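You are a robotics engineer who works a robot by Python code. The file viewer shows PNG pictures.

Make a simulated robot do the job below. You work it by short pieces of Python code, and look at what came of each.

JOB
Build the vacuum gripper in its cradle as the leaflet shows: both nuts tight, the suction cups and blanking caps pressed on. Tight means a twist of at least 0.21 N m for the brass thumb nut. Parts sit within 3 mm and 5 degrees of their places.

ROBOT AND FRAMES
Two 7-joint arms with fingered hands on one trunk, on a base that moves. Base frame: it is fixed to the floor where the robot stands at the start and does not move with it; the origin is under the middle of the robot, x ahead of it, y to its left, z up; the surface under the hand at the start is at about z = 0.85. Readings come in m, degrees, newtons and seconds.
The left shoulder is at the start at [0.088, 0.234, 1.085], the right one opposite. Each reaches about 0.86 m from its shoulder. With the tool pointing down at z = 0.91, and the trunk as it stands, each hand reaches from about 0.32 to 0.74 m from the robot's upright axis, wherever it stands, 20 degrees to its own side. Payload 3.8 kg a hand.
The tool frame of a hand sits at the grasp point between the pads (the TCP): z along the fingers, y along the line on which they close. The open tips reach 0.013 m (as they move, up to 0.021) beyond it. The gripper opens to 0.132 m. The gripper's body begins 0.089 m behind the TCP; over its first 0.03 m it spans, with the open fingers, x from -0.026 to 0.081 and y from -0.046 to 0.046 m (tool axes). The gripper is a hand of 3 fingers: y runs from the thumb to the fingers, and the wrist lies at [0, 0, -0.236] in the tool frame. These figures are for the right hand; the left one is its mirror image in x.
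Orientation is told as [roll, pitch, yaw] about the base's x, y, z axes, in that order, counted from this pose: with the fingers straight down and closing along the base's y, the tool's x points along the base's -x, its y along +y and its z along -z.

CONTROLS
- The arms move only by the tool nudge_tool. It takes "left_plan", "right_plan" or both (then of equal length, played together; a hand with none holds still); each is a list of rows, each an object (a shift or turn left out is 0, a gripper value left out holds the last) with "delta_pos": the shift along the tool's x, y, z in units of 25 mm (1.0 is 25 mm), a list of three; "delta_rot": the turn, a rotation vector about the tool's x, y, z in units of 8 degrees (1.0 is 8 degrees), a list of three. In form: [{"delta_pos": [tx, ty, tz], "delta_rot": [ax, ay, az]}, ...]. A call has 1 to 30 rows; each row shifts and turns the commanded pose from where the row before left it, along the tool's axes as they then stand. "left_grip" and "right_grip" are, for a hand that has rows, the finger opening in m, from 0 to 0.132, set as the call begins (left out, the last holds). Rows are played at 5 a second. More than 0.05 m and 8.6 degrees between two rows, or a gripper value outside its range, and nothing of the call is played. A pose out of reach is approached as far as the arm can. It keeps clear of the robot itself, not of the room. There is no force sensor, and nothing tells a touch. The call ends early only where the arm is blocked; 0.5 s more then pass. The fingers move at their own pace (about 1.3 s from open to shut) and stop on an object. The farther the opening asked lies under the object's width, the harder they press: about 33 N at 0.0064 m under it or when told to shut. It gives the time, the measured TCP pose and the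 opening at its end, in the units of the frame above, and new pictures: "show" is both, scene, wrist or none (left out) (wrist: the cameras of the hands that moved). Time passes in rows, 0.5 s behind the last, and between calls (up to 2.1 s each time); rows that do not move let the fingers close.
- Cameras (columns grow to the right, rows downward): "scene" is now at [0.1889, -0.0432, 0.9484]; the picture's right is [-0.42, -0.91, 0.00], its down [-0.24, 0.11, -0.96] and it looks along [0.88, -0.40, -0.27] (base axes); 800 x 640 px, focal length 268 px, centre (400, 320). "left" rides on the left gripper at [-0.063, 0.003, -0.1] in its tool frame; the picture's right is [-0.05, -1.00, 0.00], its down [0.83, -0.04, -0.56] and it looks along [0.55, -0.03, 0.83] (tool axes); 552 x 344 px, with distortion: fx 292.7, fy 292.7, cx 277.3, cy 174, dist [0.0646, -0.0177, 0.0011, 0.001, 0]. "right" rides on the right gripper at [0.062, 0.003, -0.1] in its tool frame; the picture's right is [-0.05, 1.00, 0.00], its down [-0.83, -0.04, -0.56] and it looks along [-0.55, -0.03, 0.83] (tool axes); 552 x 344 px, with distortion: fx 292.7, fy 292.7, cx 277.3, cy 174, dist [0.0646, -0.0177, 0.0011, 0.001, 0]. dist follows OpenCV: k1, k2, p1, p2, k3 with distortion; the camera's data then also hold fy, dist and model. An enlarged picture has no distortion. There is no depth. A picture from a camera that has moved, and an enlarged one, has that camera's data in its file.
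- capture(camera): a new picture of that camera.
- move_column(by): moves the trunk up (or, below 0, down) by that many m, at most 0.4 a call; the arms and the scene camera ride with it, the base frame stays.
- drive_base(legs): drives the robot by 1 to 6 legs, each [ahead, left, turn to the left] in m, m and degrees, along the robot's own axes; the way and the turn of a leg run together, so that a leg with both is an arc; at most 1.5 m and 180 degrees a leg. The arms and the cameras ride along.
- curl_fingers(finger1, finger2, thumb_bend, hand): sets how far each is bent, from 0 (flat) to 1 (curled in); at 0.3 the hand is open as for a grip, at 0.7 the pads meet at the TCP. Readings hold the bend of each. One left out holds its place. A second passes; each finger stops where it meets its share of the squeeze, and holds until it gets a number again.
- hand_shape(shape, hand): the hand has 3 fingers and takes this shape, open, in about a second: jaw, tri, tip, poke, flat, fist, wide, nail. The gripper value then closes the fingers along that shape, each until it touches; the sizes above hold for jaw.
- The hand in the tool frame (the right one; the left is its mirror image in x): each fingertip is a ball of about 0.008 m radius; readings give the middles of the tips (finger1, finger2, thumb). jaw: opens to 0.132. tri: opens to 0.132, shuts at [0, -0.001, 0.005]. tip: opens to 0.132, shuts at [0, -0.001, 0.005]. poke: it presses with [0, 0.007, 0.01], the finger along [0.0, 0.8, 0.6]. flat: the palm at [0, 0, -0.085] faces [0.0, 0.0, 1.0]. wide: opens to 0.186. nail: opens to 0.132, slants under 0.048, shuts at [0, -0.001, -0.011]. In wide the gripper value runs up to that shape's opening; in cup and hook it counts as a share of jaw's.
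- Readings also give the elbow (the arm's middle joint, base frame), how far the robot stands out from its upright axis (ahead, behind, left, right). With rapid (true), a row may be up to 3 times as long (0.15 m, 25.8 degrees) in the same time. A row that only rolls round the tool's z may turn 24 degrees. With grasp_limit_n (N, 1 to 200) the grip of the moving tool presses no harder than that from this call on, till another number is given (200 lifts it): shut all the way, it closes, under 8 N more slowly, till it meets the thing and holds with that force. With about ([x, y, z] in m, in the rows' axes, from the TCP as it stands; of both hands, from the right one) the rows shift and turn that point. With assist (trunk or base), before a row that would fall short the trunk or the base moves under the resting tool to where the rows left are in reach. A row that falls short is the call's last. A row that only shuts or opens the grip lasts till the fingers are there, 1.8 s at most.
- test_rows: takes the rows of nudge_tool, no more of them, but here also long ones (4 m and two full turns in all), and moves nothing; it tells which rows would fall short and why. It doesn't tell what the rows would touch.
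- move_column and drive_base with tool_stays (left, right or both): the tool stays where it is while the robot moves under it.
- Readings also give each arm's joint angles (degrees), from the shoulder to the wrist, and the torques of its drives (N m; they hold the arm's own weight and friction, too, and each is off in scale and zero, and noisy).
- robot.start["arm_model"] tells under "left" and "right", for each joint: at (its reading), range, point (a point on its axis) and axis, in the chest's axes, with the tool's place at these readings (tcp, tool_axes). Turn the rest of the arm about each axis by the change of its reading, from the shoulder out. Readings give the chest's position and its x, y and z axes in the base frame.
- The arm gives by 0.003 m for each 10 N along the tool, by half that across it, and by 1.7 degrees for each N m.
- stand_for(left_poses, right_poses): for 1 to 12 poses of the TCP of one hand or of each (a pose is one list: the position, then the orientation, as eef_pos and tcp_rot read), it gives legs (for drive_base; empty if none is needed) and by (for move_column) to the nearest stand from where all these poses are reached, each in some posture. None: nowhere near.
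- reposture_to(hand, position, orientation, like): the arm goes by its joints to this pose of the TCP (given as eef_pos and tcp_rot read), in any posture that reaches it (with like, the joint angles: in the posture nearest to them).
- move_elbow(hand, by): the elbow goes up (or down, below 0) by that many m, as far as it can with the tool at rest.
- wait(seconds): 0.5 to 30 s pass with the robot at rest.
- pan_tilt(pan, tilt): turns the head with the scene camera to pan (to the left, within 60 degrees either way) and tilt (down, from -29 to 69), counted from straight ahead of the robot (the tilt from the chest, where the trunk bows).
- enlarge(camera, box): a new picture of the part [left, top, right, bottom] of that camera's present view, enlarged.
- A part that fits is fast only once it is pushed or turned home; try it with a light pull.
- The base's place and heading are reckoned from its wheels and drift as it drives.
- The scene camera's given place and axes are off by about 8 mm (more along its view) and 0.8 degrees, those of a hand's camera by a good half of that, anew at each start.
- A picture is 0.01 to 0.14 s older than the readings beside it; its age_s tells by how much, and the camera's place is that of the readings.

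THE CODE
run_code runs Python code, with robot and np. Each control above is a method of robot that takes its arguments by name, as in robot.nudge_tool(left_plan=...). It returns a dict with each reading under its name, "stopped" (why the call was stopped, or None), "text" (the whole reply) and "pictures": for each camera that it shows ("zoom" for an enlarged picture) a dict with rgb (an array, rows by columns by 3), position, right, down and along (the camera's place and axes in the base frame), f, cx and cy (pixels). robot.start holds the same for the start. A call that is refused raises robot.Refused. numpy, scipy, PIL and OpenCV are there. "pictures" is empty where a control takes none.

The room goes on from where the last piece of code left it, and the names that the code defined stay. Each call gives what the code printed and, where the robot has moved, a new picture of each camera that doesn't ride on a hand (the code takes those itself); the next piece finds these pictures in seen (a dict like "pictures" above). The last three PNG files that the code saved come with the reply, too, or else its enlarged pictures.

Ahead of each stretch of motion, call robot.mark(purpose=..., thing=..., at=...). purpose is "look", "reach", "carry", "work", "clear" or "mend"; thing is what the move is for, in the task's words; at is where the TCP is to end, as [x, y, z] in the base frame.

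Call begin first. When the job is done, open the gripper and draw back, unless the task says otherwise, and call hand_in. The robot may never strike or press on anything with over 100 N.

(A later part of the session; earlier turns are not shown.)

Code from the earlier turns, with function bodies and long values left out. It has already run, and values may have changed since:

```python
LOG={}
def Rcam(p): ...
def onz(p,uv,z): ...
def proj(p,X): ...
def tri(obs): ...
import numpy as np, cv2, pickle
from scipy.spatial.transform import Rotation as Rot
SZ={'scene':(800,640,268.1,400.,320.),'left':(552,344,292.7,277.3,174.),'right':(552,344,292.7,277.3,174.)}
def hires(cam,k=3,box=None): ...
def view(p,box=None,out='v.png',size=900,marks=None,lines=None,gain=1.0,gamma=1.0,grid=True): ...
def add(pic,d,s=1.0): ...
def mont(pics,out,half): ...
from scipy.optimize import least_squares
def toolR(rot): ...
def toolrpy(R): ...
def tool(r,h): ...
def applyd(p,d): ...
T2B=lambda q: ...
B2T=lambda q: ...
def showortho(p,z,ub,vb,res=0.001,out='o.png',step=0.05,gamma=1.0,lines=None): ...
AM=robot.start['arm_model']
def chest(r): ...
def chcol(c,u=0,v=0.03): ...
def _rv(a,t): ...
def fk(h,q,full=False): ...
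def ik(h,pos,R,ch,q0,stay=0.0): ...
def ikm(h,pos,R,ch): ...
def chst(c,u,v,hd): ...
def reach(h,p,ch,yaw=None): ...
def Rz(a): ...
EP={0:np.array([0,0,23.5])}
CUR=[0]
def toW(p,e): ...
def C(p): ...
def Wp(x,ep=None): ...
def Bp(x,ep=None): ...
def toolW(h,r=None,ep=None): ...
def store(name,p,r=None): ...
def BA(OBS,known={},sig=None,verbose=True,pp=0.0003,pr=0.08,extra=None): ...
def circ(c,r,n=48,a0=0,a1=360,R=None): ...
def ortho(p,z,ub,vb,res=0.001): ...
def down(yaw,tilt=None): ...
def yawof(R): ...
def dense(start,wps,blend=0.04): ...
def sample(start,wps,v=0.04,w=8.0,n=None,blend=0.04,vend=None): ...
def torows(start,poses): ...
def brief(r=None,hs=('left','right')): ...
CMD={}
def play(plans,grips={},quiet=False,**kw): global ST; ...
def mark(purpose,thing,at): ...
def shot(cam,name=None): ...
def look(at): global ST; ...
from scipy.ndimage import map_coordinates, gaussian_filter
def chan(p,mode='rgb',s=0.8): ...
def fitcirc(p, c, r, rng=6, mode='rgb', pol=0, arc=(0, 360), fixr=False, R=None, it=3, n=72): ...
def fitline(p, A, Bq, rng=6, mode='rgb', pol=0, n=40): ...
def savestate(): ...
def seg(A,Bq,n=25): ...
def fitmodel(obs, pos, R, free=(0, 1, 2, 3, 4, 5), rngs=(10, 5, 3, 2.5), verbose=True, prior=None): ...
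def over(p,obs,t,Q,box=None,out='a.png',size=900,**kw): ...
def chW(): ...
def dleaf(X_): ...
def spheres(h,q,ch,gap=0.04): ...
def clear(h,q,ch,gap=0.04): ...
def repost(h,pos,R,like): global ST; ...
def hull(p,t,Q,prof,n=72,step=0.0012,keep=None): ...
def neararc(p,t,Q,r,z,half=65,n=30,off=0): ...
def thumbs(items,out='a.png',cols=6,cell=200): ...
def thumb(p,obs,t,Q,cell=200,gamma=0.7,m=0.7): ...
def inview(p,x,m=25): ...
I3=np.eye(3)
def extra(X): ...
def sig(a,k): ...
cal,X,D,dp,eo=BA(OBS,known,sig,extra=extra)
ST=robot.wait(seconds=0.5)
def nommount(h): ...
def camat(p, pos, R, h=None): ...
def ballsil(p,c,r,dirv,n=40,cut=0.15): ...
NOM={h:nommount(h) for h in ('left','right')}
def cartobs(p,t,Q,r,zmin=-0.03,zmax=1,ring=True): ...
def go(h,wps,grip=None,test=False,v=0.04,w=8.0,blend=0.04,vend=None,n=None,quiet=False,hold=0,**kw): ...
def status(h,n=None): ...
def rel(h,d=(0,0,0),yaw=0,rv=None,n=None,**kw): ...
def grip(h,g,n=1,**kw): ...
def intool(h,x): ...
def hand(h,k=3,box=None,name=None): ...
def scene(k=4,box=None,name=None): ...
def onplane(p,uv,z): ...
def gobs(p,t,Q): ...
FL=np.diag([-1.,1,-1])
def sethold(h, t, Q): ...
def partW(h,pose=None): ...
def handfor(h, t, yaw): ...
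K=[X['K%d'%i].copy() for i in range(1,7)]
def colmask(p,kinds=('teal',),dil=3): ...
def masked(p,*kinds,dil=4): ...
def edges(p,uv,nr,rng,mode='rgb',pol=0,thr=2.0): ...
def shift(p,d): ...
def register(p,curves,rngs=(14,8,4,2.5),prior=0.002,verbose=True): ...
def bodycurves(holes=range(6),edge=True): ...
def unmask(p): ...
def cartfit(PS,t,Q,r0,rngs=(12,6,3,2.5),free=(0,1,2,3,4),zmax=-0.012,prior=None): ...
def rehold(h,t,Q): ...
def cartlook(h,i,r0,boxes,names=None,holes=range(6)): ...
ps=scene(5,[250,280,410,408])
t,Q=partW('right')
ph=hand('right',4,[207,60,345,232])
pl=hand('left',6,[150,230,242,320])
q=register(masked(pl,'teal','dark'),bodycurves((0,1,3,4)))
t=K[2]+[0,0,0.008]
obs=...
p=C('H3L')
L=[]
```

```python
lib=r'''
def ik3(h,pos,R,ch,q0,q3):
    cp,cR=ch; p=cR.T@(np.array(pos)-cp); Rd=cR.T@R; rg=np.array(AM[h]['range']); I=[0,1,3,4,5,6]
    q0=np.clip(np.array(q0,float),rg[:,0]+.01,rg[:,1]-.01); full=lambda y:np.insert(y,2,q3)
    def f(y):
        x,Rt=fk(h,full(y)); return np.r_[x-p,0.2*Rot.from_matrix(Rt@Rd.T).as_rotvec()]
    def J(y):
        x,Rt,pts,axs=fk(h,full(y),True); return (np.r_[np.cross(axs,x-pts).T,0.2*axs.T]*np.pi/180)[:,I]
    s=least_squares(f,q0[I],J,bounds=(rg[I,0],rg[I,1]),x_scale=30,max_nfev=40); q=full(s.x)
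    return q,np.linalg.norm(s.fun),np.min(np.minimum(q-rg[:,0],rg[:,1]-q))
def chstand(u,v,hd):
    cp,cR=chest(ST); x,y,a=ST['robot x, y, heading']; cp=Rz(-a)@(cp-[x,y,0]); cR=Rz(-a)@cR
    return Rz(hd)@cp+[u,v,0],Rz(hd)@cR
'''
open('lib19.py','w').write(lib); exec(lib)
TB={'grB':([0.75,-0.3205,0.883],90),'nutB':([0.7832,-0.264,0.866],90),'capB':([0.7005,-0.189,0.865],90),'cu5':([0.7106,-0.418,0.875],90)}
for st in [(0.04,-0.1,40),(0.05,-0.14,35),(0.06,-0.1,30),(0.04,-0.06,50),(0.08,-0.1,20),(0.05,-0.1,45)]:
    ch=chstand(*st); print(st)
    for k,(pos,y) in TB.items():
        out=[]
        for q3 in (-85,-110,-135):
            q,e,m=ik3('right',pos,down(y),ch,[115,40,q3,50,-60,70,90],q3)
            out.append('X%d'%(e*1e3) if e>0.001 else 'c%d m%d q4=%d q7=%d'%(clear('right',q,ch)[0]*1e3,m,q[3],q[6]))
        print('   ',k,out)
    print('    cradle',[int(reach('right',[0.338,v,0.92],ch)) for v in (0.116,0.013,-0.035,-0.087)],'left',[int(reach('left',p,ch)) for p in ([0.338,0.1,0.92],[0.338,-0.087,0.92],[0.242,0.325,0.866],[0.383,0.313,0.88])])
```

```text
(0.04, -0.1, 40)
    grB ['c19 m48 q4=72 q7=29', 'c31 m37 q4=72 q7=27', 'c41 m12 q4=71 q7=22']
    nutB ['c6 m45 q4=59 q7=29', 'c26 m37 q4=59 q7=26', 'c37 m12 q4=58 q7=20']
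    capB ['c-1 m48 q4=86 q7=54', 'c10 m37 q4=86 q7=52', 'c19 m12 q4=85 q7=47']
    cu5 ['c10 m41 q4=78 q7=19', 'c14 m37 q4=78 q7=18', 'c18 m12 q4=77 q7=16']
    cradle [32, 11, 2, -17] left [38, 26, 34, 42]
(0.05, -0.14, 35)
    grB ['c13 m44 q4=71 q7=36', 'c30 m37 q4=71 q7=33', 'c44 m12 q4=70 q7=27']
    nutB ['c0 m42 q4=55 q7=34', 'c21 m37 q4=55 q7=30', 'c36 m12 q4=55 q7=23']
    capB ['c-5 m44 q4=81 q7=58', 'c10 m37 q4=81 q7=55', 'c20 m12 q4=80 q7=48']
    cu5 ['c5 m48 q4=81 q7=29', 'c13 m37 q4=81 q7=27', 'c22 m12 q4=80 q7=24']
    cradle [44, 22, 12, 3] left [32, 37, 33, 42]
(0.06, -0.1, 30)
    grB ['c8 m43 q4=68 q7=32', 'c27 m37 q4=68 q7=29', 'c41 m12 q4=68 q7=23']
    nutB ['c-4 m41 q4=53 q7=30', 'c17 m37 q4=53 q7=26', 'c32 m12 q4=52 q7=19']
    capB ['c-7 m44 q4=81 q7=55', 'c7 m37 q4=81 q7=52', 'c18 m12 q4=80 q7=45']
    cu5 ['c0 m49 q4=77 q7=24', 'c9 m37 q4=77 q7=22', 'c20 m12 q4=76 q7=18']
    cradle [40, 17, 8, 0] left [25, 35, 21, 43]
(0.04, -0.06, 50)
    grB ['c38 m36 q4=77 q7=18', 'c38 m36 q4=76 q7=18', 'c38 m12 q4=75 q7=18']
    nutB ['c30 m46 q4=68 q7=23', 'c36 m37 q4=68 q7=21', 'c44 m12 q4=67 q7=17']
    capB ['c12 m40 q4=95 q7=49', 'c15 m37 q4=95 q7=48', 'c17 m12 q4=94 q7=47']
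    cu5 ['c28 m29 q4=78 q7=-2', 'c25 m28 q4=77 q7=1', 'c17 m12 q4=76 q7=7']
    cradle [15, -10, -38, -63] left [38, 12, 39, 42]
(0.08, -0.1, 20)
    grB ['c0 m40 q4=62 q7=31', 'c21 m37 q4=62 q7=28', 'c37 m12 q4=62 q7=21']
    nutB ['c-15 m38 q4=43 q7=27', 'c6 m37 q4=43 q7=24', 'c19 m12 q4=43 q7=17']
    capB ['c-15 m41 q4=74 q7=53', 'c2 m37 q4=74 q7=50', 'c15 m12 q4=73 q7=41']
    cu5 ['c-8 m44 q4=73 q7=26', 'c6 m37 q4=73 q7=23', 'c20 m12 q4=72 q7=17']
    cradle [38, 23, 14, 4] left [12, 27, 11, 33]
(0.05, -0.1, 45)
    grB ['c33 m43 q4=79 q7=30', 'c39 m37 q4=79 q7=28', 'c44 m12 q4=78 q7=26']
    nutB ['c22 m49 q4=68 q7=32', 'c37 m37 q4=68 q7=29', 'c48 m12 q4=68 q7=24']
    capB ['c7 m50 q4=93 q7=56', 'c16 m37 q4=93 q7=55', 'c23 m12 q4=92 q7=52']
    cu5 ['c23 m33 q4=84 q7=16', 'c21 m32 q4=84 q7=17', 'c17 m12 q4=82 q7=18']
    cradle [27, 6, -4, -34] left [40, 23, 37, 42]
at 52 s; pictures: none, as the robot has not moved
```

```python
p=C('s1'); r1=LOG['s1']['r']; cp,cR=chest(r1); ch=(Wp(cp,0),Rz(23.5)@cR)
x,Rt,pts,axs=fk('right',r1['right_joint angles'],True); pts=pts@ch[1].T+ch[0]; print(pts)
L=[(proj(p,pts[[1,3,5,6]]),(255,0,0))]
for c in seg(pts[3],pts[5],5):
    L.append(proj(p,ballsil(p,c,0.04,np.array([0,0,1.]),cut=-1)))
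view(p,[380,0,800,240],'a.png',1100,lines=L);
```

```text
[[ 0.123  -0.1366  1.0651]
 [ 0.1629 -0.1928  1.0633]
 [ 0.2115 -0.2725  1.089 ]
 [ 0.3436 -0.4416  1.1647]
 [ 0.4039 -0.381   1.216 ]
 [ 0.4883 -0.2161  1.2977]
 [ 0.4883 -0.216   1.2427]]
at 52 s; pictures: a.png
```

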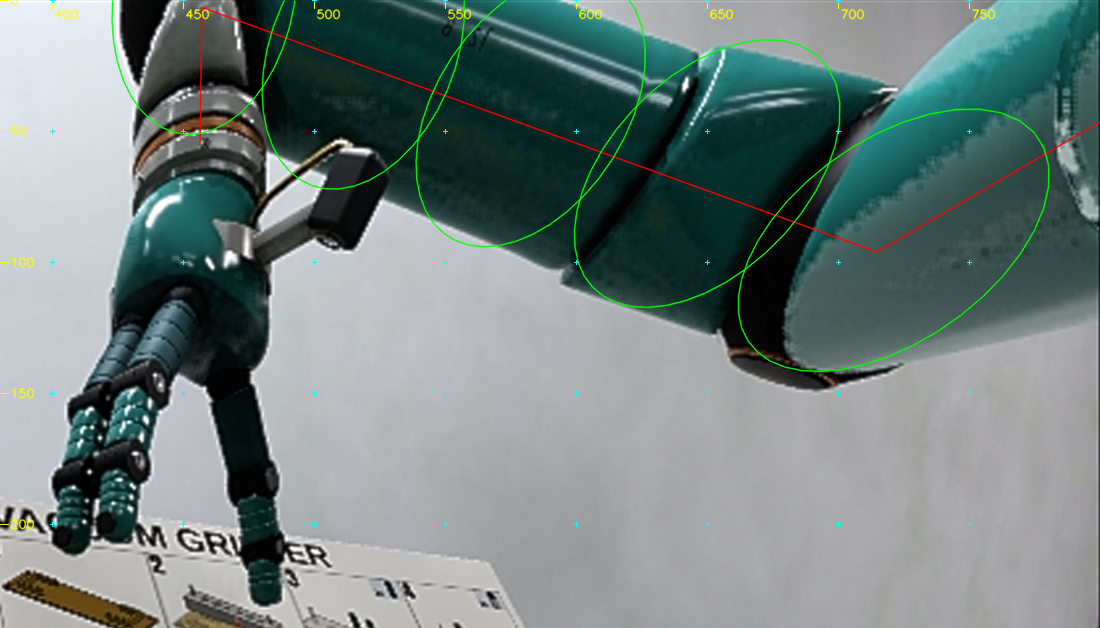

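```python
lib=r'''
def basepose():
    x,y,a=ST['robot x, y, heading']; p=Wp([x,y,0]); return np.array([p[0],p[1],a+EP[CUR[0]][2]])
def drive(to,stays=None):
    global ST
    b=basepose(); th=np.radians(to[2]-b[2]); d=(Rz(-b[2])@[to[0]-b[0],to[1]-b[1],0])[:2]
    if abs(th)>1e-3:
        V=np.array([[np.sin(th),np.cos(th)-1],[1-np.cos(th),np.sin(th)]])/th; d=np.linalg.solve(V,d)
    kw=dict(tool_stays=stays) if stays else {}
    ST=robot.drive_base(legs=[[float(d[0]),float(d[1]),float(np.degrees(th))]],**kw); b2=basepose()
    e=max(EP)+1; EP[e]=EP[CUR[0]].copy(); CUR[0]=e
    for h in ('left','right'):
        if stays in (h,'both'): continue
        Rr=Rz(b2[2]-b[2]); CMD[h]=(Rr@(CMD[h][0]-[b[0],b[1],0])+[b2[0],b2[1],0],Rr@CMD[h][1])
    print('base',b2,'wanted',to)
    for h in ('left','right'): status(h)
def setep(e):
    # take a better guess of the base drift; the commanded poses keep their place in the robot's own frame
    old=EP[CUR[0]].copy(); B_={h:(Bp(CMD[h][0]),Rz(-old[2])@CMD[h][1]) for h in CMD}; EP[CUR[0]]=np.array(e)
    for h in CMD: CMD[h]=(Wp(B_[h][0]),Rz(e[2])@B_[h][1])
def head(at):
    global ST
    pan,tilt=look(at); ST=robot.pan_tilt(pan=float(np.clip(pan,-59,59)),tilt=float(np.clip(tilt,-25,65))); print('head',ST['head pan, tilt'])
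def pathclear(h,wps,q=None,start=None,ch=None,every=1,stay=1.0):
    q=ST[h+'_joint angles'] if q is None else q; ch=ch or chW()
    for pos,R in sample(start or CMD[h],wps)[::every]:
        q,e,m,pts=ik(h,pos,R,ch,q,stay=stay); print(pos.round(3),q.round(0),round(e,4),pts[3].round(2),np.round(clear(h,q,ch),3))
    return q
'''
open('lib20.py','w').write(lib); exec(lib)
mark('reach','second green cartridge',[0.75,-0.3205,0.883])
p0,R0=CMD['right']
go('right',[(p0+[0,0,0.04],R0,0.02),([0.41,0.02,1.02],down(90))])
drive((0.045,-0.11,43),stays='right')
```

```text
right cmd [0.41 0.02 1.02] yaw 90.0 read-cmd [ 0.2  1.4 -0.1] [-0.3 -0.2 -0.1] gap 0.0343 rows 7 t 53.7  
   q [110.9, 16.1, -75.8, 79.5, -79.1, 89.0, 71.2] tq [19.84, 6.87, 8.05, -1.21, -0.06, 0.06, -0.06] elbow [ 0.29 -0.25  1.26] tips [[12.9, 25.0, 5.9], [-12.0, 24.3, 5.6], [0.1, -25.7, 4.4]]
base [ 0.0435 -0.1151 44.2623] wanted (0.045, -0.11, 43)
left cmd [0.0253 0.3811 1.0003] yaw 149.8 read-cmd [0.6 6.1 1.5] [ 0.  -0.1 -0.5] gap 0.0736 rows None t 62.6  
   q [90.0, 104.5, -80.1, 126.2, -76.8, 79.9, 55.8] tq [6.7, 3.33, 7.22, -2.25, -0.17, 0.19, 0.13] elbow [-0.27  0.34  1.29] tips [[-11.4, 44.7, 6.1], [12.5, 45.2, 5.4], [-0.1, -45.3, 3.8]]
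right cmd [0.41 0.02 1.02] yaw 90.0 read-cmd [-1.7  9.3 -0.8] [0.1 0.1 1. ] gap 0.0343 rows None t 62.6  
   q [101.7, 66.9, -77.4, 124.0, -76.3, 84.5, 121.4] tq [15.03, 4.54, 8.05, -1.27, -0.05, 0.03, -0.04] elbow [ 0.54 -0.24  1.28] tips [[12.9, 25.0, 5.9], [-12.0, 24.3, 5.6], [0.1, -25.7, 4.4]]
at 63 s; pictures: scene
```

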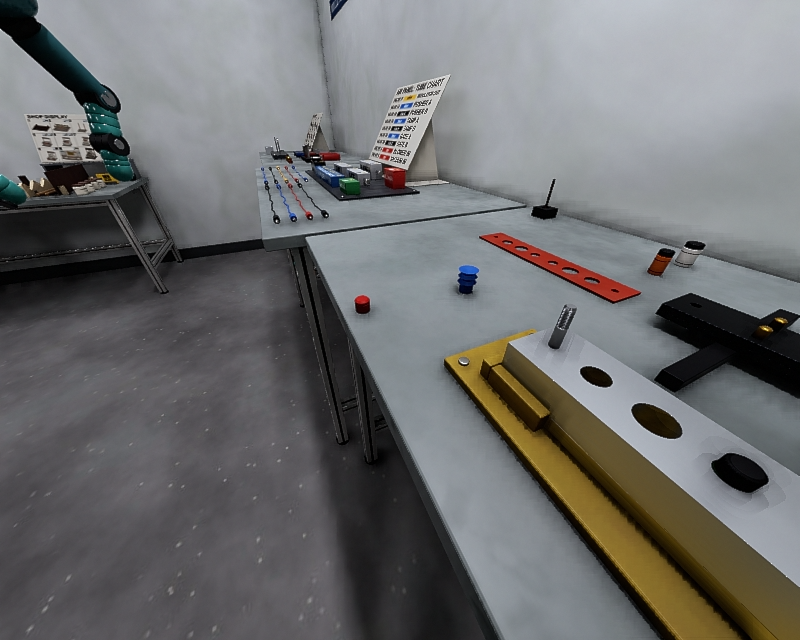

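```python
lib=r'''
def resync(h):
    pos,R=toolW(h); q=shot(h); pw=toW(q,EP[CUR[0]]); R2=Rcam(pw)@NOM[h][1].T; p2=pw['position']-R2@NOM[h][0]
    CMD[h]=((pos+p2)/2,Rot.from_matrix([R,R2]).mean().as_matrix())
def regbase(PS,curves,rngs=(30,16,8,4,2.5)):
    obs=[(p,c) for p in PS for c in curves]
    c0=np.array([0.338,0.031,0.9]); t,Q=fitmodel([(p,c-c0) for p,c in obs],c0,I3,free=(0,1,5),rngs=rngs)
    # seen = t+Q(x-c0)  ->  true = c0+Q^T(seen-t)
    e=EP[CUR[0]]; o=c0+Q.T@(np.array([e[0],e[1],0])-t); a=e[2]-np.degrees(np.arctan2(Q[1,0],Q[0,0]))
    setep([o[0],o[1],a]); print('drift',EP[CUR[0]]); return obs,t,Q
'''
open('lib21.py','w').write(lib); exec(lib)
resync('right'); resync('left')
ps=scene(3,[340,190,800,560],'S21'); 
view(ps,out='a.png',size=1100,lines=[proj(ps,c) for c in bodycurves()]+[proj(ps,circ(X[k],r)) for k,r in [('cuL',.013),('orL',.009),('whL',.011),('scNL',.005),('bN1',.003)]]);
```

```text
at 63 s; pictures: a.png
```

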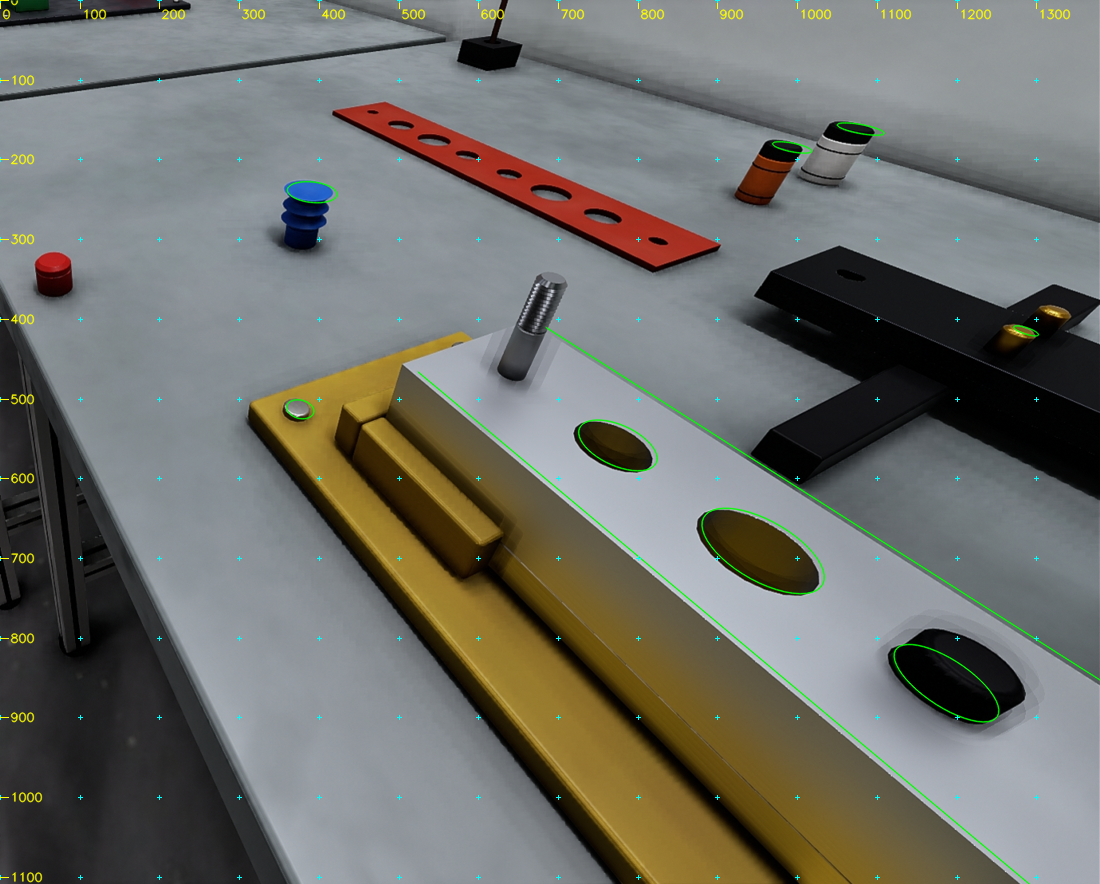

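```python
regbase([masked(ps,'dark')],bodycurves((0,1)),rngs=(14,8,4,2.5))
ps=C('S21')
print('cupL',fitcirc(ps,X['cuL'],0.013,mode='blue'))
for k,r0 in (('orL',0.009),('whL',0.011)):
    obs=cartobs(ps,X[k],I3,r0); print(k,X[k]); fitmodel(obs,X[k],I3,free=(0,1))
wps=[([0.63,0.0,1.09],down(90),0.08),([0.745,-0.2,1.07],down(90),0.06),([0.75,-0.3205,1.02],down(90),0.04),([0.75,-0.3205,0.94],down(90))]
go('right',wps+[([0.75,-0.3205,0.883],down(90))],test=True)
pathclear('right',wps+[([0.75,-0.3205,0.883],down(90))]);
print(look([0.6,-0.2,1.0]),look([0.338,0.0,0.9]))
```

```text
pose [0.3366 0.0312 0.9   ] rot [0.   0.   0.24] res [-0.2, -0.2, -0.3, 0.1] inl 0.99
drift [ 0.0012  0.0014 23.4227]
cupL (array([0.3843, 0.3126, 0.8828]), np.float64(0.01289455500445197), (0.13, 1.0))
orL [0.6735 0.2368 0.8878]
pose [0.6779 0.24   0.8878] rot [0. 0. 0.] res [0.6, -0.5] inl 0.9
whL [0.7488 0.237  0.8878]
pose [0.7526 0.2396 0.8878] rot [0. 0. 0.] res [0.5, -0.5] inl 0.87
21 rows: every row is in reach
[0.423 0.027 1.023] [102.  68. -78. 122. -76.  85. 119.] 0.0 [ 0.54 -0.25  1.28] [0.111 0.236]
[0.448 0.024 1.032] [102.  71. -78. 119. -75.  86. 113.] 0.0 [ 0.54 -0.26  1.28] [0.114 0.236]
[0.485 0.019 1.043] [102.  73. -78. 114. -74.  88. 106.] 0.0 [ 0.54 -0.27  1.28] [0.113 0.238]
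[0.521 0.014 1.055] [103.  75. -79. 109. -73.  89.  99.] 0.0 [ 0.54 -0.28  1.29] [0.09  0.239]
[0.557 0.01  1.067] [103.  76. -79. 102. -73.  91.  92.] 0.0001 [ 0.54 -0.29  1.29] [0.074 0.215]
[0.593 0.    1.077] [103.  77. -80.  96. -73.  93.  85.] 0.0001 [ 0.54 -0.29  1.29] [0.067 0.18 ]
[ 0.626 -0.019  1.083] [103.  79. -80.  90. -73.  94.  78.] 0.0 [ 0.54 -0.3   1.29] [0.067 0.147]
[ 0.654 -0.046  1.085] [103.  81. -81.  87. -74.  95.  72.] 0.0 [ 0.54 -0.32  1.29] [0.063 0.119]
[ 0.675 -0.078  1.082] [102.  85. -82.  86. -74.  94.  67.] 0.0 [ 0.53 -0.34  1.29] [0.041 0.098]
[ 0.694 -0.111  1.079] [100.  88. -83.  84. -74.  94.  61.] 0.0 [ 0.53 -0.36  1.29] [0.035 0.079]
[ 0.713 -0.144  1.076] [ 99.  91. -84.  81. -74.  94.  55.] 0.0 [ 0.52 -0.37  1.28] [0.051 0.06 ]
[ 0.73  -0.179  1.071] [ 98.  94. -84.  79. -74.  93.  50.] 0.0 [ 0.52 -0.39  1.28] [0.069 0.043]
[ 0.742 -0.214  1.062] [ 96.  97. -85.  77. -74.  92.  44.] 0.0 [ 0.51 -0.4   1.28] [0.083 0.031]
[ 0.747 -0.25   1.049] [ 94. 100. -86.  77. -73.  90.  40.] 0.0 [ 0.5  -0.42  1.28] [0.092 0.026]
[ 0.749 -0.286  1.034] [ 91. 103. -88.  77. -72.  87.  36.] 0.0 [ 0.49 -0.44  1.28] [0.099 0.024]
[ 0.75  -0.314  1.009] [ 87. 106. -90.  77. -71.  82.  32.] 0.0 [ 0.48 -0.45  1.28] [0.099 0.023]
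[ 0.75  -0.321  0.972] [ 83. 105. -92.  77. -69.  76.  31.] 0.0 [ 0.49 -0.45  1.27] [0.08  0.023]
[ 0.75  -0.32   0.933] [ 79. 103. -94.  77. -68.  70.  31.] 0.0 [ 0.49 -0.44  1.26] [0.059 0.023]
[ 0.75  -0.32   0.906] [ 76. 101. -95.  77. -67.  66.  30.] 0.0 [ 0.5  -0.44  1.25] [0.044 0.023]
[ 0.75  -0.32   0.891] [ 75. 100. -95.  76. -67.  64.  30.] 0.0 [ 0.5  -0.43  1.25] [0.035 0.023]
[ 0.75  -0.32   0.883] [ 73. 100. -95.  76. -67.  63.  30.] 0.0 [ 0.5  -0.43  1.24] [0.031 0.023]
(np.float64(-62.62535880150432), np.float64(10.115555943410584)) (np.float64(-33.77378292557506), np.float64(40.86519369853993))
at 63 s; pictures: scene
```

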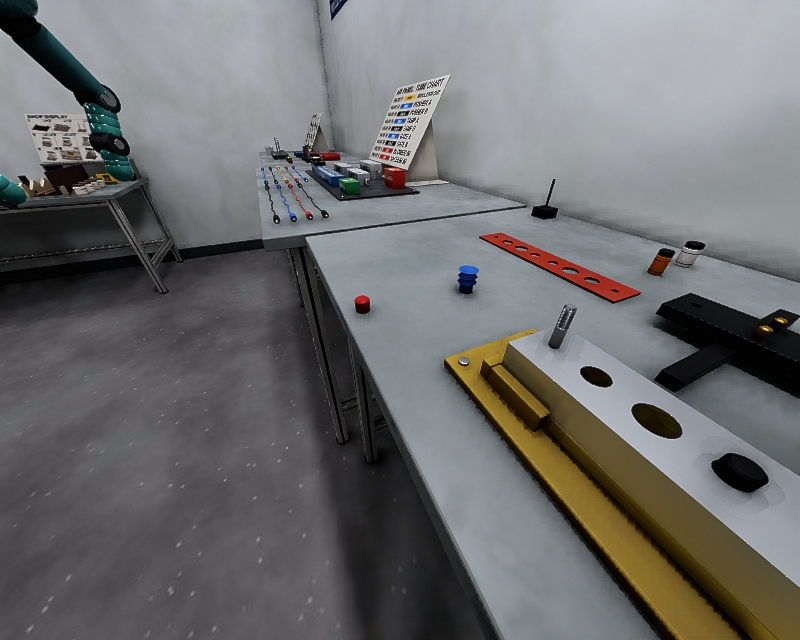

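```python
ST=robot.pan_tilt(pan=-42,tilt=22); print(ST['head pan, tilt'])
wps=[([0.655,0.01,1.09],down(90),0.08),([0.745,-0.2,1.07],down(90),0.06),([0.75,-0.3205,1.02],down(90),0.04),([0.75,-0.3205,0.945],down(90))]
go('right',wps)
print(clear('right',ST['right_joint angles'],chW()))
ph=hand('right',2,None,'H22R'); view(ph,out='a.png',size=1104,marks=[proj(ph,[0.75,-0.3205,0.8878])]);
```

```text
[-41.9, 22.1]
right cmd [ 0.75   -0.3205  0.945 ] yaw 90.0 read-cmd [-2.4 -0.8 -0.1] [-0.1 -0.2  0.2] gap 0.0343 rows 20 t 68.8  
   q [71.9, 104.0, -83.7, 77.7, -69.3, 72.5, 30.8] tq [8.48, 12.81, 7.59, -1.7, -0.06, -0.05, -0.01] elbow [ 0.49 -0.45  1.26] tips [[12.9, 25.0, 5.9], [-12.0, 24.3, 5.6], [0.1, -25.7, 4.4]]
(0.06270920606701859, 0.02321804901395188)
at 69 s; pictures: scene, a.png
```

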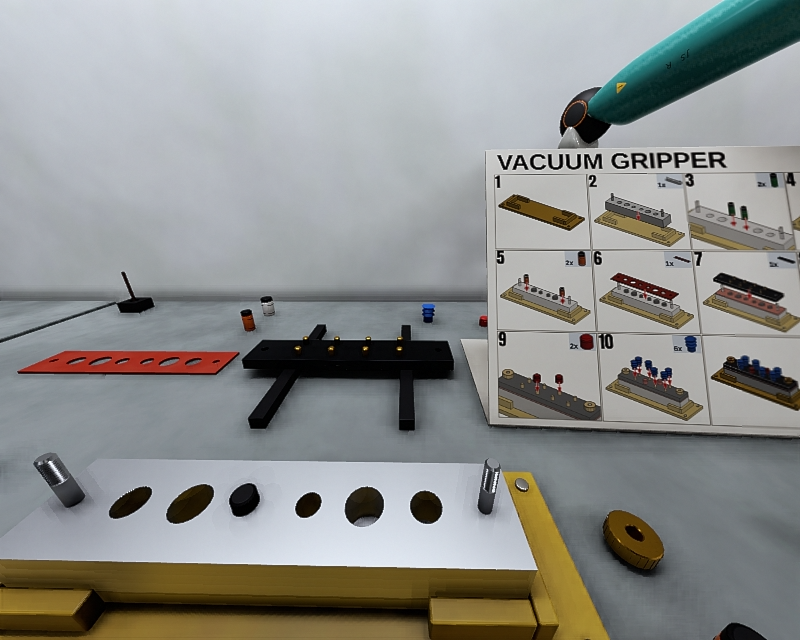

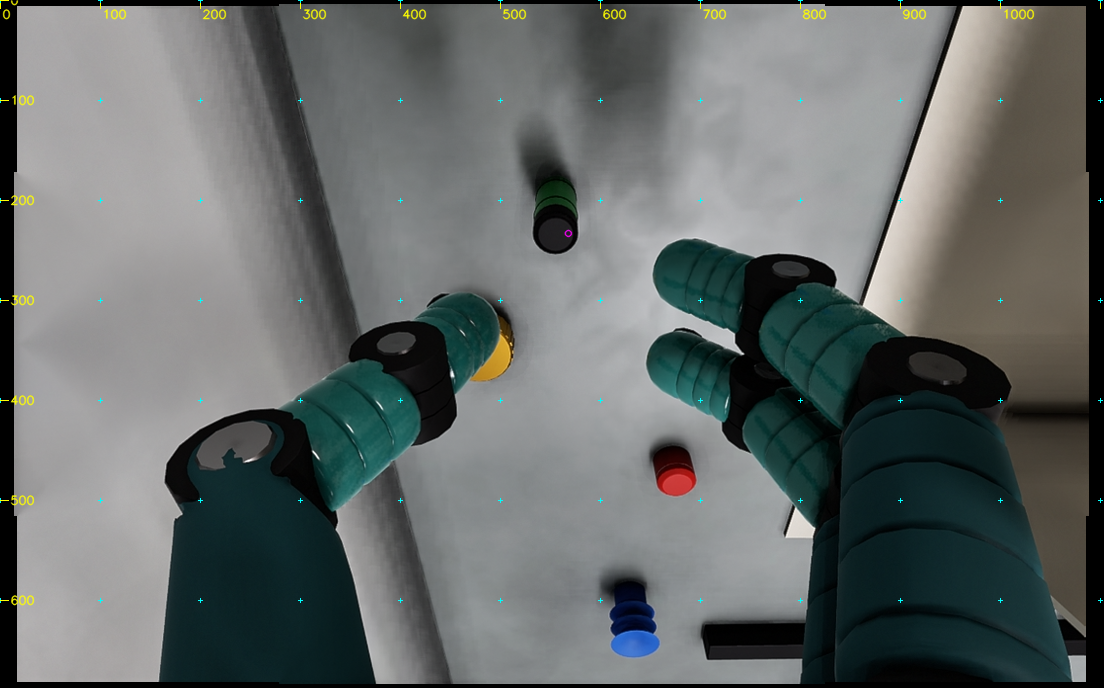

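```python
lib=r'''
def nbox(cam,x,w,h,p=None):
    # a box in the plain picture round the point x
    W,H,f0,cx0,cy0=SZ[cam]
    if p is None: p=C(shot('scene')) if cam=='scene' else camat(dict(cam=cam,f=f0,cx=cx0,cy=cy0,fy=f0,dist=[0.0646,-0.0177,0.0011,0.001,0]),*CMD[cam])
    u,v=proj(p,x); u=np.clip(u,w/2,W-w/2); v=np.clip(v,h/2,H-h/2); return [u-w/2,v-h/2,u+w/2,v+h/2]
def findcart(h,t,r0,k=4,out='a.png',free=(0,1),rngs=(16,8,4,2.5),uv=None):
    p=masked(hand(h,k,nbox(h,np.array(t)-[0,0,0.012],552/k,344/k*1.3)),'teal')
    best=None; R=CMD[h][1]
    for dx in (0,-0.003,0.003):
        t1=np.array(t)+R[:,0]*dx; obs=cartobs(p,t1,I3,r0); t1,Q=fitmodel(obs,t1,I3,free=(0,1),rngs=rngs,verbose=False)
        sc=score(cartobs(p,t1,I3,r0,zmin=-0.008),t1,Q)
        if best is None or sc>best[0]: best=(sc,t1)
    t=best[1]; obs=cartobs(p,t,I3,r0); t,Q=fitmodel(obs,t,I3,free=free,rngs=(3,2.5))
    view(p,None,out,700,lines=[proj(p,t+o[1]@Q.T) for o in obs],gamma=0.7); print('in tool mm',(intool(h,t)*1e3).round(2))
    return t
def score(obs,t,Q):
    s=[]
    for o in obs:
        p,cv=o[:2]; uv=proj(p,t+cv@Q.T); tg=np.gradient(uv,axis=0); nr=np.c_[tg[:,1],-tg[:,0]]; nr/=np.linalg.norm(nr,axis=1)[:,None]
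        im=chan(p,o[2] if len(o)>2 else 'rgb'); V=[np.stack([map_coordinates(im[...,c],[(uv+k*nr)[:,1],(uv+k*nr)[:,0]],order=1,mode='nearest') for c in range(im.shape[2])],-1) for k in(-2,2)]
        s+=list(np.sqrt(np.linalg.norm(V[0]-V[1],axis=1)))
    return float(np.mean(s))
'''
open('lib22.py','w').write(lib); exec(lib)
for k,uv,z in [('capB',(677,483),0.8667),('cu4',(635,643),0.8828),('grB',(556,233),0.8878)]: print(k,onz(ph,uv,z))
t=findcart('right',onz(ph,(556,233),0.8878),0.007)
tg=t-down(90)@[0.0001,0.0032,0]
go('right',[([tg[0],tg[1],0.905],down(90),0),([tg[0],tg[1],0.883],down(90))],v=0.02)
print(clear('right',ST['right_joint angles'],chW()))
t=findcart('right',t,0.007,out='b.png'); findcart('right',t,0.007,out='c.png',free=(0,1,2));
```

```text
capB [ 0.7041 -0.1887  0.8667]
cu4 [ 0.7216 -0.086   0.8828]
grB [ 0.7536 -0.3206  0.8878]
pose [ 0.7539 -0.3202  0.8878] rot [0. 0. 0.] res [0.3, -1.3] inl 0.69
in tool mm [-0.35 -3.88 57.2 ]
right cmd [ 0.7571 -0.3201  0.883 ] yaw 90.0 read-cmd [ 0.8 -1.8  0.9] [-0.1 -0.2  0.2] gap 0.0343 rows 6 t 70.4  
   q [69.5, 97.8, -90.9, 73.0, -66.7, 63.9, 28.5] tq [9.44, 12.42, 7.14, -2.09, 0.06, -0.04, -0.05] elbow [ 0.51 -0.43  1.24] tips [[12.9, 25.0, 5.9], [-12.0, 24.3, 5.6], [0.1, -25.7, 4.4]]
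(0.028746697575477168, 0.015700522975010477)
pose [ 0.7532 -0.3199  0.8878] rot [0. 0. 0.] res [0.4, -0.3] inl 0.75
in tool mm [-0.15  3.93 -4.8 ]
pose [ 0.7531 -0.3186  0.8863] rot [0. 0. 0.] res [-0.3, -0.3] inl 0.69
in tool mm [-1.45  4.   -3.28]
at 70 s; pictures: scene, a.png, b.png, c.png
```

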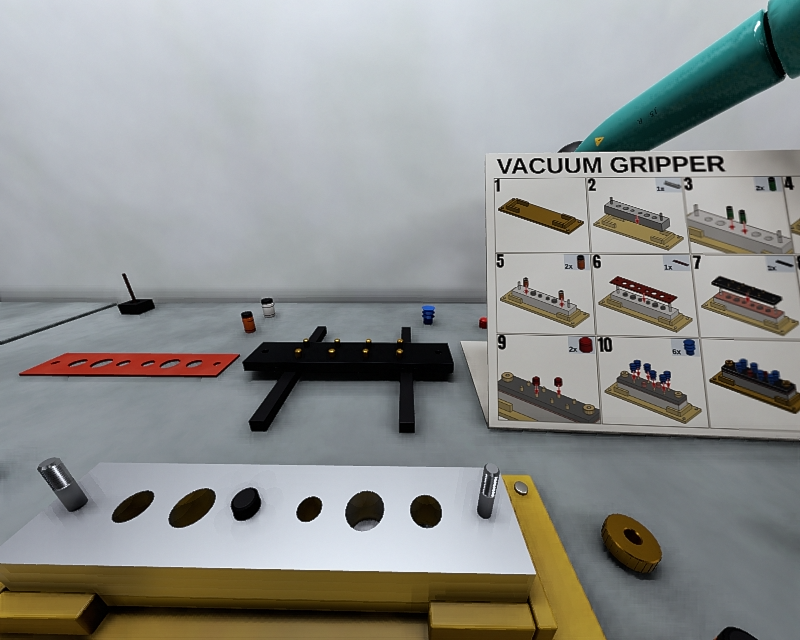

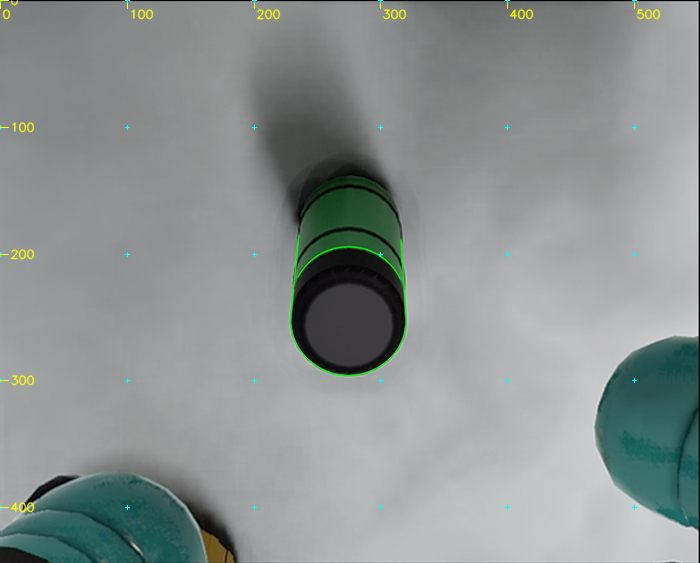

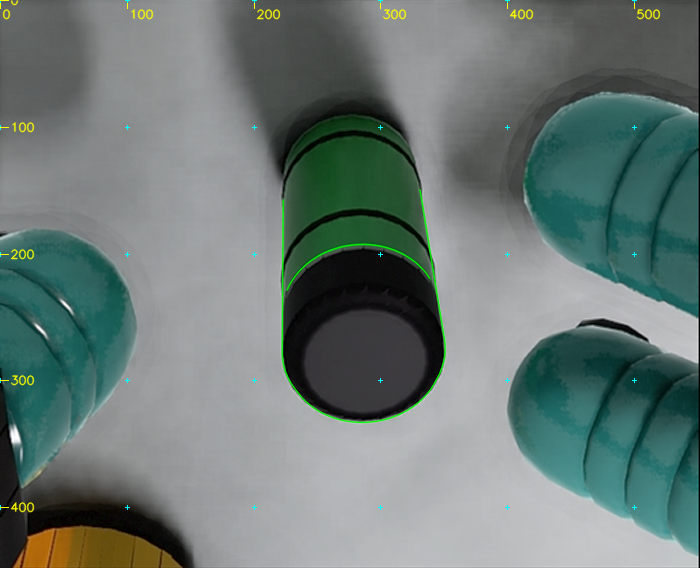

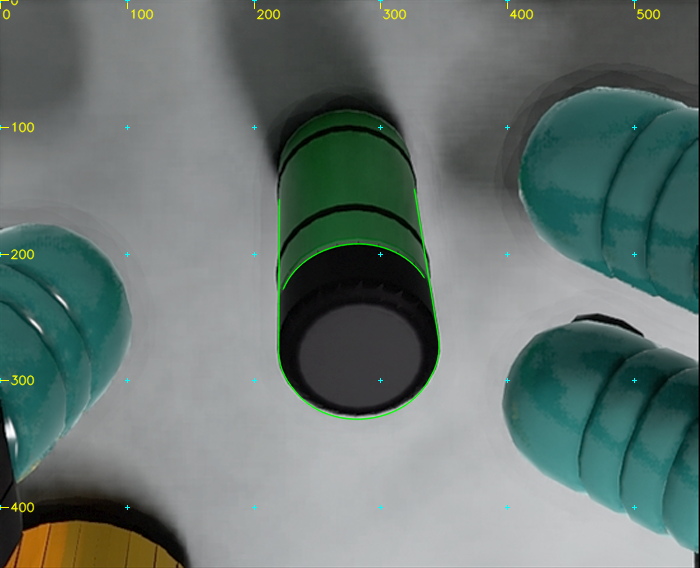

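```python
lib=r'''
def heldcart(h,r0,top=(0.0,0.0035,0.0048),out='a.png'):
    sx=1 if h=='right' else -1
    z=hires(h,4,[207,105,345,225]); pt=masked(camat(z,np.zeros(3),FL),'teal',dil=3); pt['own']=True
    best=None
    for dy in (0,-0.0012,0.0012):
      for dx in (0,0.001,-0.001):
        t=np.array(top)+[dx,dy,0]; Q=I3
        mk=lambda t,Q:[(pt,c) for c in hull(pt,t,Q,[(r0-0.0015,0),(r0-0.0004,-0.0004),(r0,-0.0015),(r0,-0.0348),(r0-0.0012,-0.036)],step=0.0007)]+[(pt,neararc(pt,t,Q,r0,-0.0077))]
        t,Q=fitmodel(mk(t,Q),t,Q,free=(0,1,3,4),rngs=(10,5,3),verbose=False); sc=score(mk(t,Q),t,Q)
        if best is None or sc>best[0]: best=(sc,t,Q)
    sc,t,Q=best; obs=mk(t,Q); t,Q=fitmodel(obs,t,Q,free=(0,1,3,4),rngs=(3,2.5)); print('lean',np.degrees(Q[:2,2]).round(2))
    view(pt,[130,0,480,400],out,700,lines=[proj(pt,t+o[1]@Q.T) for o in obs],gamma=0.6); sethold(h,t,Q)
'''
open('lib23.py','w').write(lib); exec(lib)
grip('right',0.0,n=1,grasp_limit_n=6)
heldcart('right',0.007)
```

```text
right cmd [ 0.7571 -0.3201  0.883 ] yaw 90.0 read-cmd [ 1.  -1.7  1.3] [-0.1 -0.2  0.2] gap 0.0043 rows None t 72.1  
   q [69.5, 97.8, -90.9, 73.0, -66.8, 63.9, 28.5] tq [9.64, 12.42, 7.12, -1.76, 0.0, -0.01, -0.04] elbow [ 0.5  -0.43  1.24] tips [[12.2, 9.2, 5.1], [-11.7, 12.7, 4.6], [0.1, -9.6, 3.7]]
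pose [0.0013 0.0049 0.0048] rot [-2.06  1.5   0.  ] res [0.1, -2.6] inl 0.68
lean [1.5  2.06]
at 72 s; pictures: scene, a.png
```

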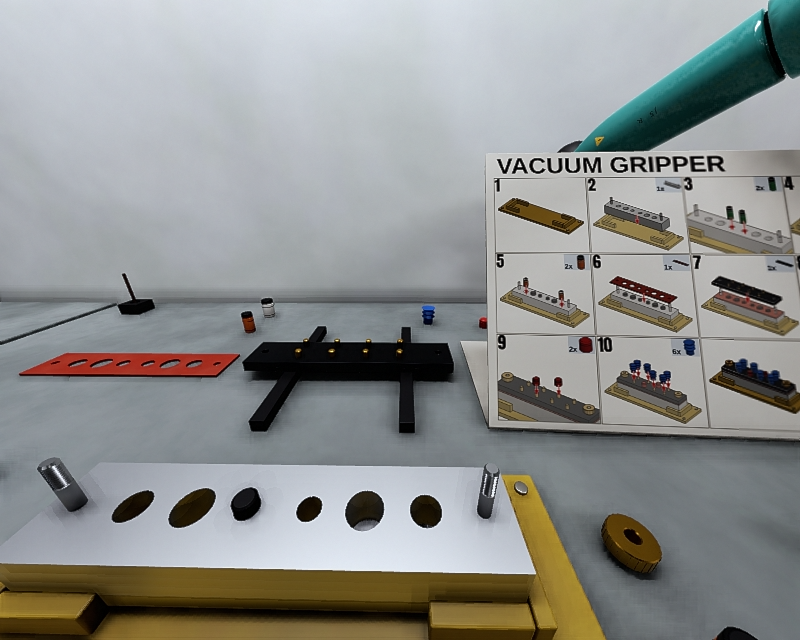

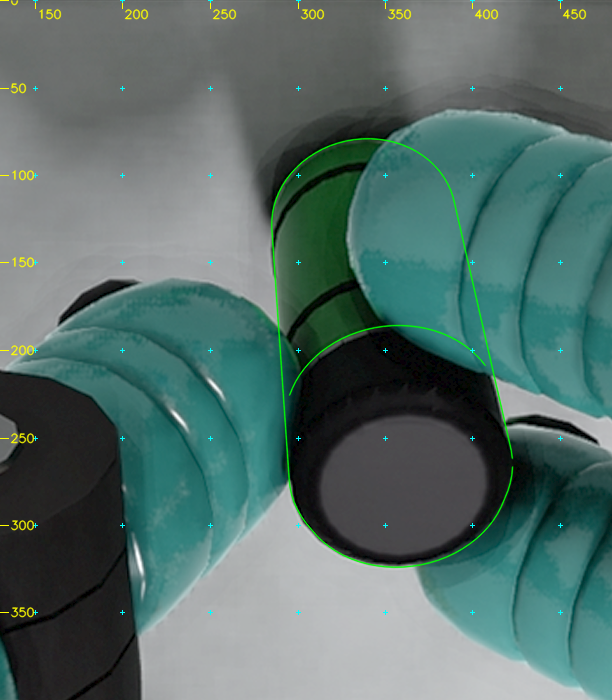

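```python
tests=[('left','K1',[0.338,0.116,0.92]),('left','K2',[0.338,0.081,0.92]),('left','mid',[0.338,0.031,0.91]),('left','white',[0.754,0.239,0.883]),('left','whiteHi',[0.754,0.239,0.94]),('left','gask',[0.56,0.34,0.86]),('left','cup4',[0.72,-0.087,0.88]),
('right','K4',[0.338,0.013,0.94]),('right','stR',[0.338,-0.087,0.94]),('right','stL',[0.338,0.149,0.94]),('right','white',[0.327,-0.336,0.88]),('right','or',[0.29,-0.188,0.88]),('right','nut',[0.345,-0.187,0.866])]
for u in (0.0,0.025):
  for v in (0.0,0.05,0.1):
    for hd in (-18,-25,-32):
        ch=chstand(u,v,hd); print(u,v,hd,' '.join('%s:%d'%(h[0]+n,reach(h,p,ch)) for h,n,p in tests))
```

```text
0.0 0.0 -18 lK1:1 lK2:4 lmid:10 lwhite:-19 lwhiteHi:-17 lgask:47 lcup4:-43 rK4:39 rstR:34 rstL:16 rwhite:30 ror:20 rnut:33
0.0 0.0 -25 lK1:-7 lK2:0 lmid:4 lwhite:-3 lwhiteHi:-1 lgask:47 lcup4:-24 rK4:33 rstR:40 rstL:9 rwhite:37 ror:26 rnut:39
0.0 0.0 -32 lK1:-24 lK2:-16 lmid:0 lwhite:35 lwhiteHi:33 lgask:37 lcup4:-6 rK4:26 rstR:42 rstL:3 rwhite:44 ror:32 rnut:46
0.0 0.05 -18 lK1:6 lK2:10 lmid:17 lwhite:-19 lwhiteHi:-17 lgask:46 lcup4:-59 rK4:39 rstR:31 rstL:25 rwhite:34 ror:19 rnut:32
0.0 0.05 -25 lK1:0 lK2:4 lmid:11 lwhite:-3 lwhiteHi:12 lgask:45 lcup4:-39 rK4:41 rstR:37 rstL:19 rwhite:41 ror:25 rnut:39
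0.0 0.05 -32 lK1:-12 lK2:0 lmid:5 lwhite:37 lwhiteHi:33 lgask:41 lcup4:-21 rK4:34 rstR:43 rstL:12 rwhite:43 ror:31 rnut:45
0.0 0.1 -18 lK1:12 lK2:17 lmid:26 lwhite:-22 lwhiteHi:-19 lgask:45 lcup4:-76 rK4:34 rstR:29 rstL:33 rwhite:39 ror:20 rnut:33
0.0 0.1 -25 lK1:6 lK2:11 lmid:20 lwhite:-5 lwhiteHi:-2 lgask:43 lcup4:-57 rK4:40 rstR:35 rstL:27 rwhite:43 ror:26 rnut:40
0.0 0.1 -32 lK1:0 lK2:5 lmid:13 lwhite:35 lwhiteHi:32 lgask:38 lcup4:-38 rK4:42 rstR:42 rstL:21 rwhite:43 ror:33 rnut:45
0.025 0.0 -18 lK1:-5 lK2:0 lmid:6 lwhite:-3 lwhiteHi:-1 lgask:47 lcup4:-29 rK4:40 rstR:29 rstL:17 rwhite:25 ror:14 rnut:27
0.025 0.0 -25 lK1:-22 lK2:-12 lmid:1 lwhite:37 lwhiteHi:33 lgask:42 lcup4:-10 rK4:34 rstR:34 rstL:11 rwhite:31 ror:20 rnut:33
0.025 0.0 -32 lK1:-39 lK2:-30 lmid:-10 lwhite:40 lwhiteHi:35 lgask:32 lcup4:32 rK4:28 rstR:40 rstL:5 rwhite:38 ror:26 rnut:40
0.025 0.05 -18 lK1:2 lK2:6 lmid:14 lwhite:-3 lwhiteHi:-1 lgask:44 lcup4:-45 rK4:34 rstR:25 rstL:26 rwhite:29 ror:14 rnut:26
0.025 0.05 -25 lK1:-7 lK2:0 lmid:8 lwhite:37 lwhiteHi:33 lgask:39 lcup4:-25 rK4:39 rstR:31 rstL:20 rwhite:36 ror:20 rnut:33
0.025 0.05 -32 lK1:-25 lK2:-11 lmid:2 lwhite:40 lwhiteHi:35 lgask:35 lcup4:-7 rK4:36 rstR:37 rstL:14 rwhite:43 ror:26 rnut:39
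0.025 0.1 -18 lK1:8 lK2:13 lmid:22 lwhite:-6 lwhiteHi:-3 lgask:43 lcup4:-62 rK4:29 rstR:23 rstL:34 rwhite:34 ror:15 rnut:27
0.025 0.1 -25 lK1:2 lK2:8 lmid:16 lwhite:35 lwhiteHi:32 lgask:37 lcup4:-43 rK4:34 rstR:29 rstL:28 rwhite:41 ror:21 rnut:34
0.025 0.1 -32 lK1:-4 lK2:2 lmid:11 lwhite:39 lwhiteHi:35 lgask:32 lcup4:-24 rK4:40 rstR:35 rstL:22 rwhite:43 ror:27 rnut:41
at 72 s; pictures: none, as the robot has not moved
```

```python
mark('carry','second green cartridge',K[3]+[0.004,0,0.018])
p0,R0=CMD['right']
wps=[([0.755,-0.32,1.02],down(90),0.04),([0.745,-0.2,1.07],down(90),0.06),([0.655,0.01,1.09],down(90),0.08),([0.38,0.015,1.01],down(90))]
go('right',wps)
if not ST.get('stopped'):
    drive((0.022,0.11,-25),stays='right')
    head([0.36,0.03,0.9])
    resync('right'); resync('left')
    ps=scene(3,[100,200,700,520],'S23'); view(ps,out='a.png',size=1100,lines=[proj(ps,c) for c in bodycurves()]);
```

```text
right cmd [0.38  0.015 1.01 ] yaw 90.0 read-cmd [ 1.2  0.2 -1.1] [0.2 0.1 0.1] gap 0.0045 rows 22 t 77.0  
   q [101.7, 66.2, -77.7, 130.1, -77.3, 82.8, 128.7] tq [14.37, 4.43, 7.68, -1.29, 0.08, -0.02, -0.08] elbow [ 0.54 -0.24  1.28] tips [[11.3, 7.6, 4.9], [-11.7, 12.7, 4.6], [-0.2, -8.2, 3.5]]
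base [  0.0237   0.1112 -26.1773] wanted (0.022, 0.11, -25)
left cmd [0.4906 0.2968 1.0019] yaw 78.9 read-cmd [-3.4  1.2 -0.2] [0.  0.  0.3] gap 0.0736 rows None t 87.3  
   q [90.0, 104.5, -80.1, 126.3, -76.8, 79.9, 55.8] tq [6.53, 3.49, 6.41, -1.9, -0.03, 0.21, 0.12] elbow [0.35 0.56 1.28] tips [[-11.4, 44.7, 6.1], [12.5, 45.2, 5.4], [-0.1, -45.3, 3.8]]
right cmd [0.38  0.015 1.01 ] yaw 90.0 read-cmd [-0.8 -7.9 -2. ] [-0.  -0.1 -1.4] gap 0.004 rows None t 87.3  
   q [106.4, 27.8, -74.9, 98.9, -80.7, 88.0, 68.3] tq [18.35, 6.98, 8.84, -0.94, -0.02, -0.01, 0.0] elbow [ 0.23 -0.26  1.25] tips [[11.3, 7.6, 4.9], [-11.9, 11.6, 5.2], [-0.1, -9.8, 3.7]]
head [18.3, 38.1]
at 89 s; pictures: scene, a.png
```

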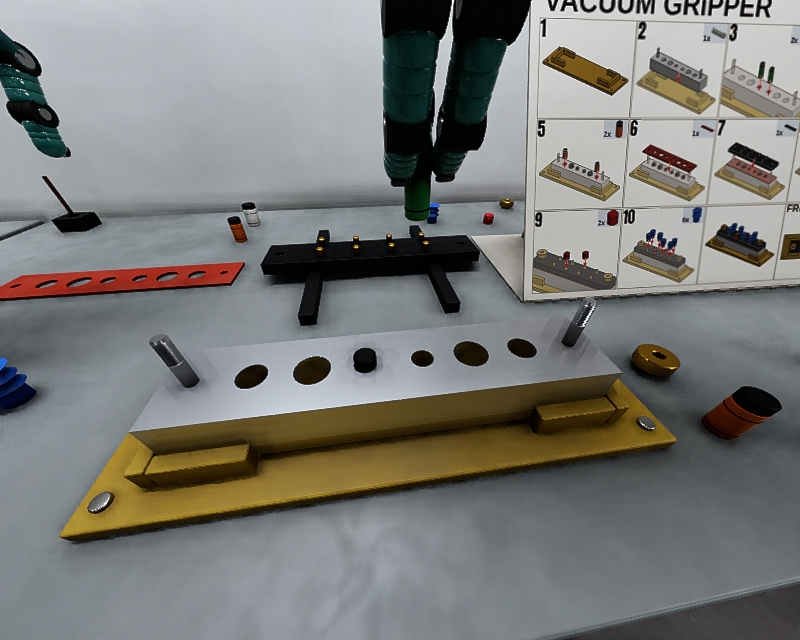

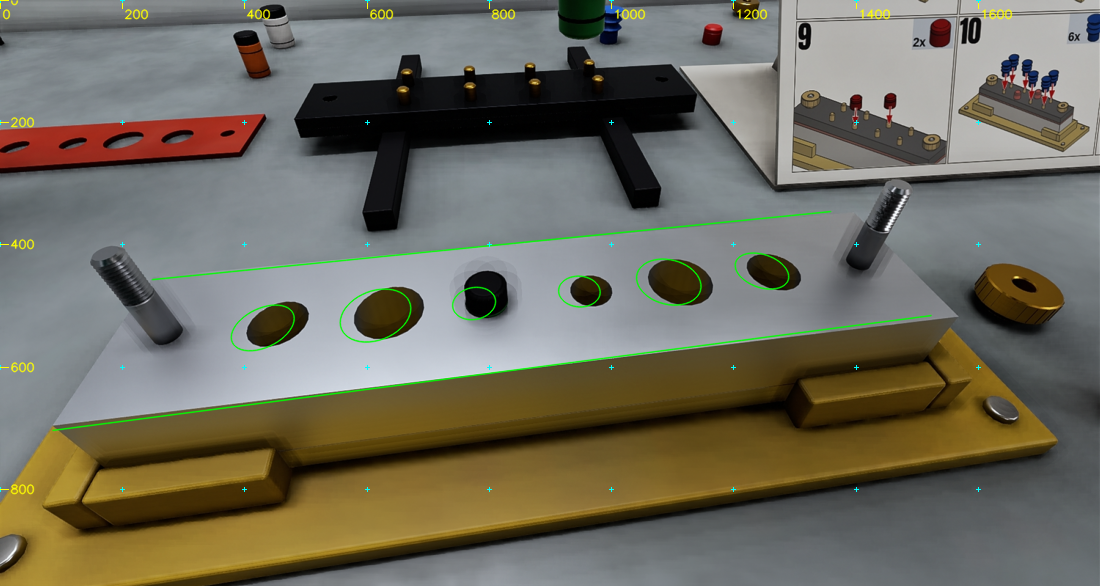

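```python
regbase([masked(ps,'dark')],bodycurves((0,1,3,4,5)))
ps=C('S23'); register(masked(ps,'dark'),bodycurves((0,1,3,4,5)),rngs=(4,2.5))
heldcart('right',0.007)
t,Q=partW('right')
ps=masked(scene(5,nbox('scene',t-[0,0,0.02],160,128)),'teal'); ph=masked(hand('right',4,[207,105,345,225]),'teal'); ph['own']=True
ph=register(masked(hand('right',2,[138,0,414,172]),'teal','green','dark'),bodycurves((0,1,3,4,5))); d=ph['position']-camat(ph,*CMD['right'])['position']
ph=masked(shift(hand('right',4,[207,105,345,225]),d),'teal'); ph['own']=True
t,Q,obs=cartfit([ps,ph],t+d,Q,0.007,zmax=-0.018); print('lean',np.degrees(Q[:2,2]),'moved',(t-d-partW('right')[0])*1e3)
thumbs([thumb(p,obs,t,Q,400,0.6) for p in (ps,ph)],'b.png',cell=400)
```

```text
pose [0.3378 0.0269 0.9   ] rot [ 0.    0.   -0.68] res [-0.1, -0.1, 0.0, -0.1, -0.3, -0.0, -0.0] inl 0.99
drift [ 0.0017  0.0015 24.1012]
pose [ 0.0002 -0.     -0.0002] rot [0. 0. 0.] res [-0.0, -0.0, 0.1, -0.1, -0.1, 0.1, -0.2] inl 1.0
pose [0.0017 0.0052 0.0048] rot [-2.37  2.16  0.  ] res [0.2, -0.7] inl 0.75
lean [2.16 2.37]
pose [0.0007 0.0003 0.0003] rot [0. 0. 0.] res [None, None, -0.1, -0.0, None, 0.1, -0.1] inl 0.98
pose [0.3741 0.014  1.012 ] rot [-4.14 -0.05 89.37] res [0.2, -0.0, -0.1, -1.1] inl 0.72
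lean [-2.6522  2.6213] moved [-0.0865  0.5344 -0.7834]
at 89 s; pictures: a.png, b.png
```

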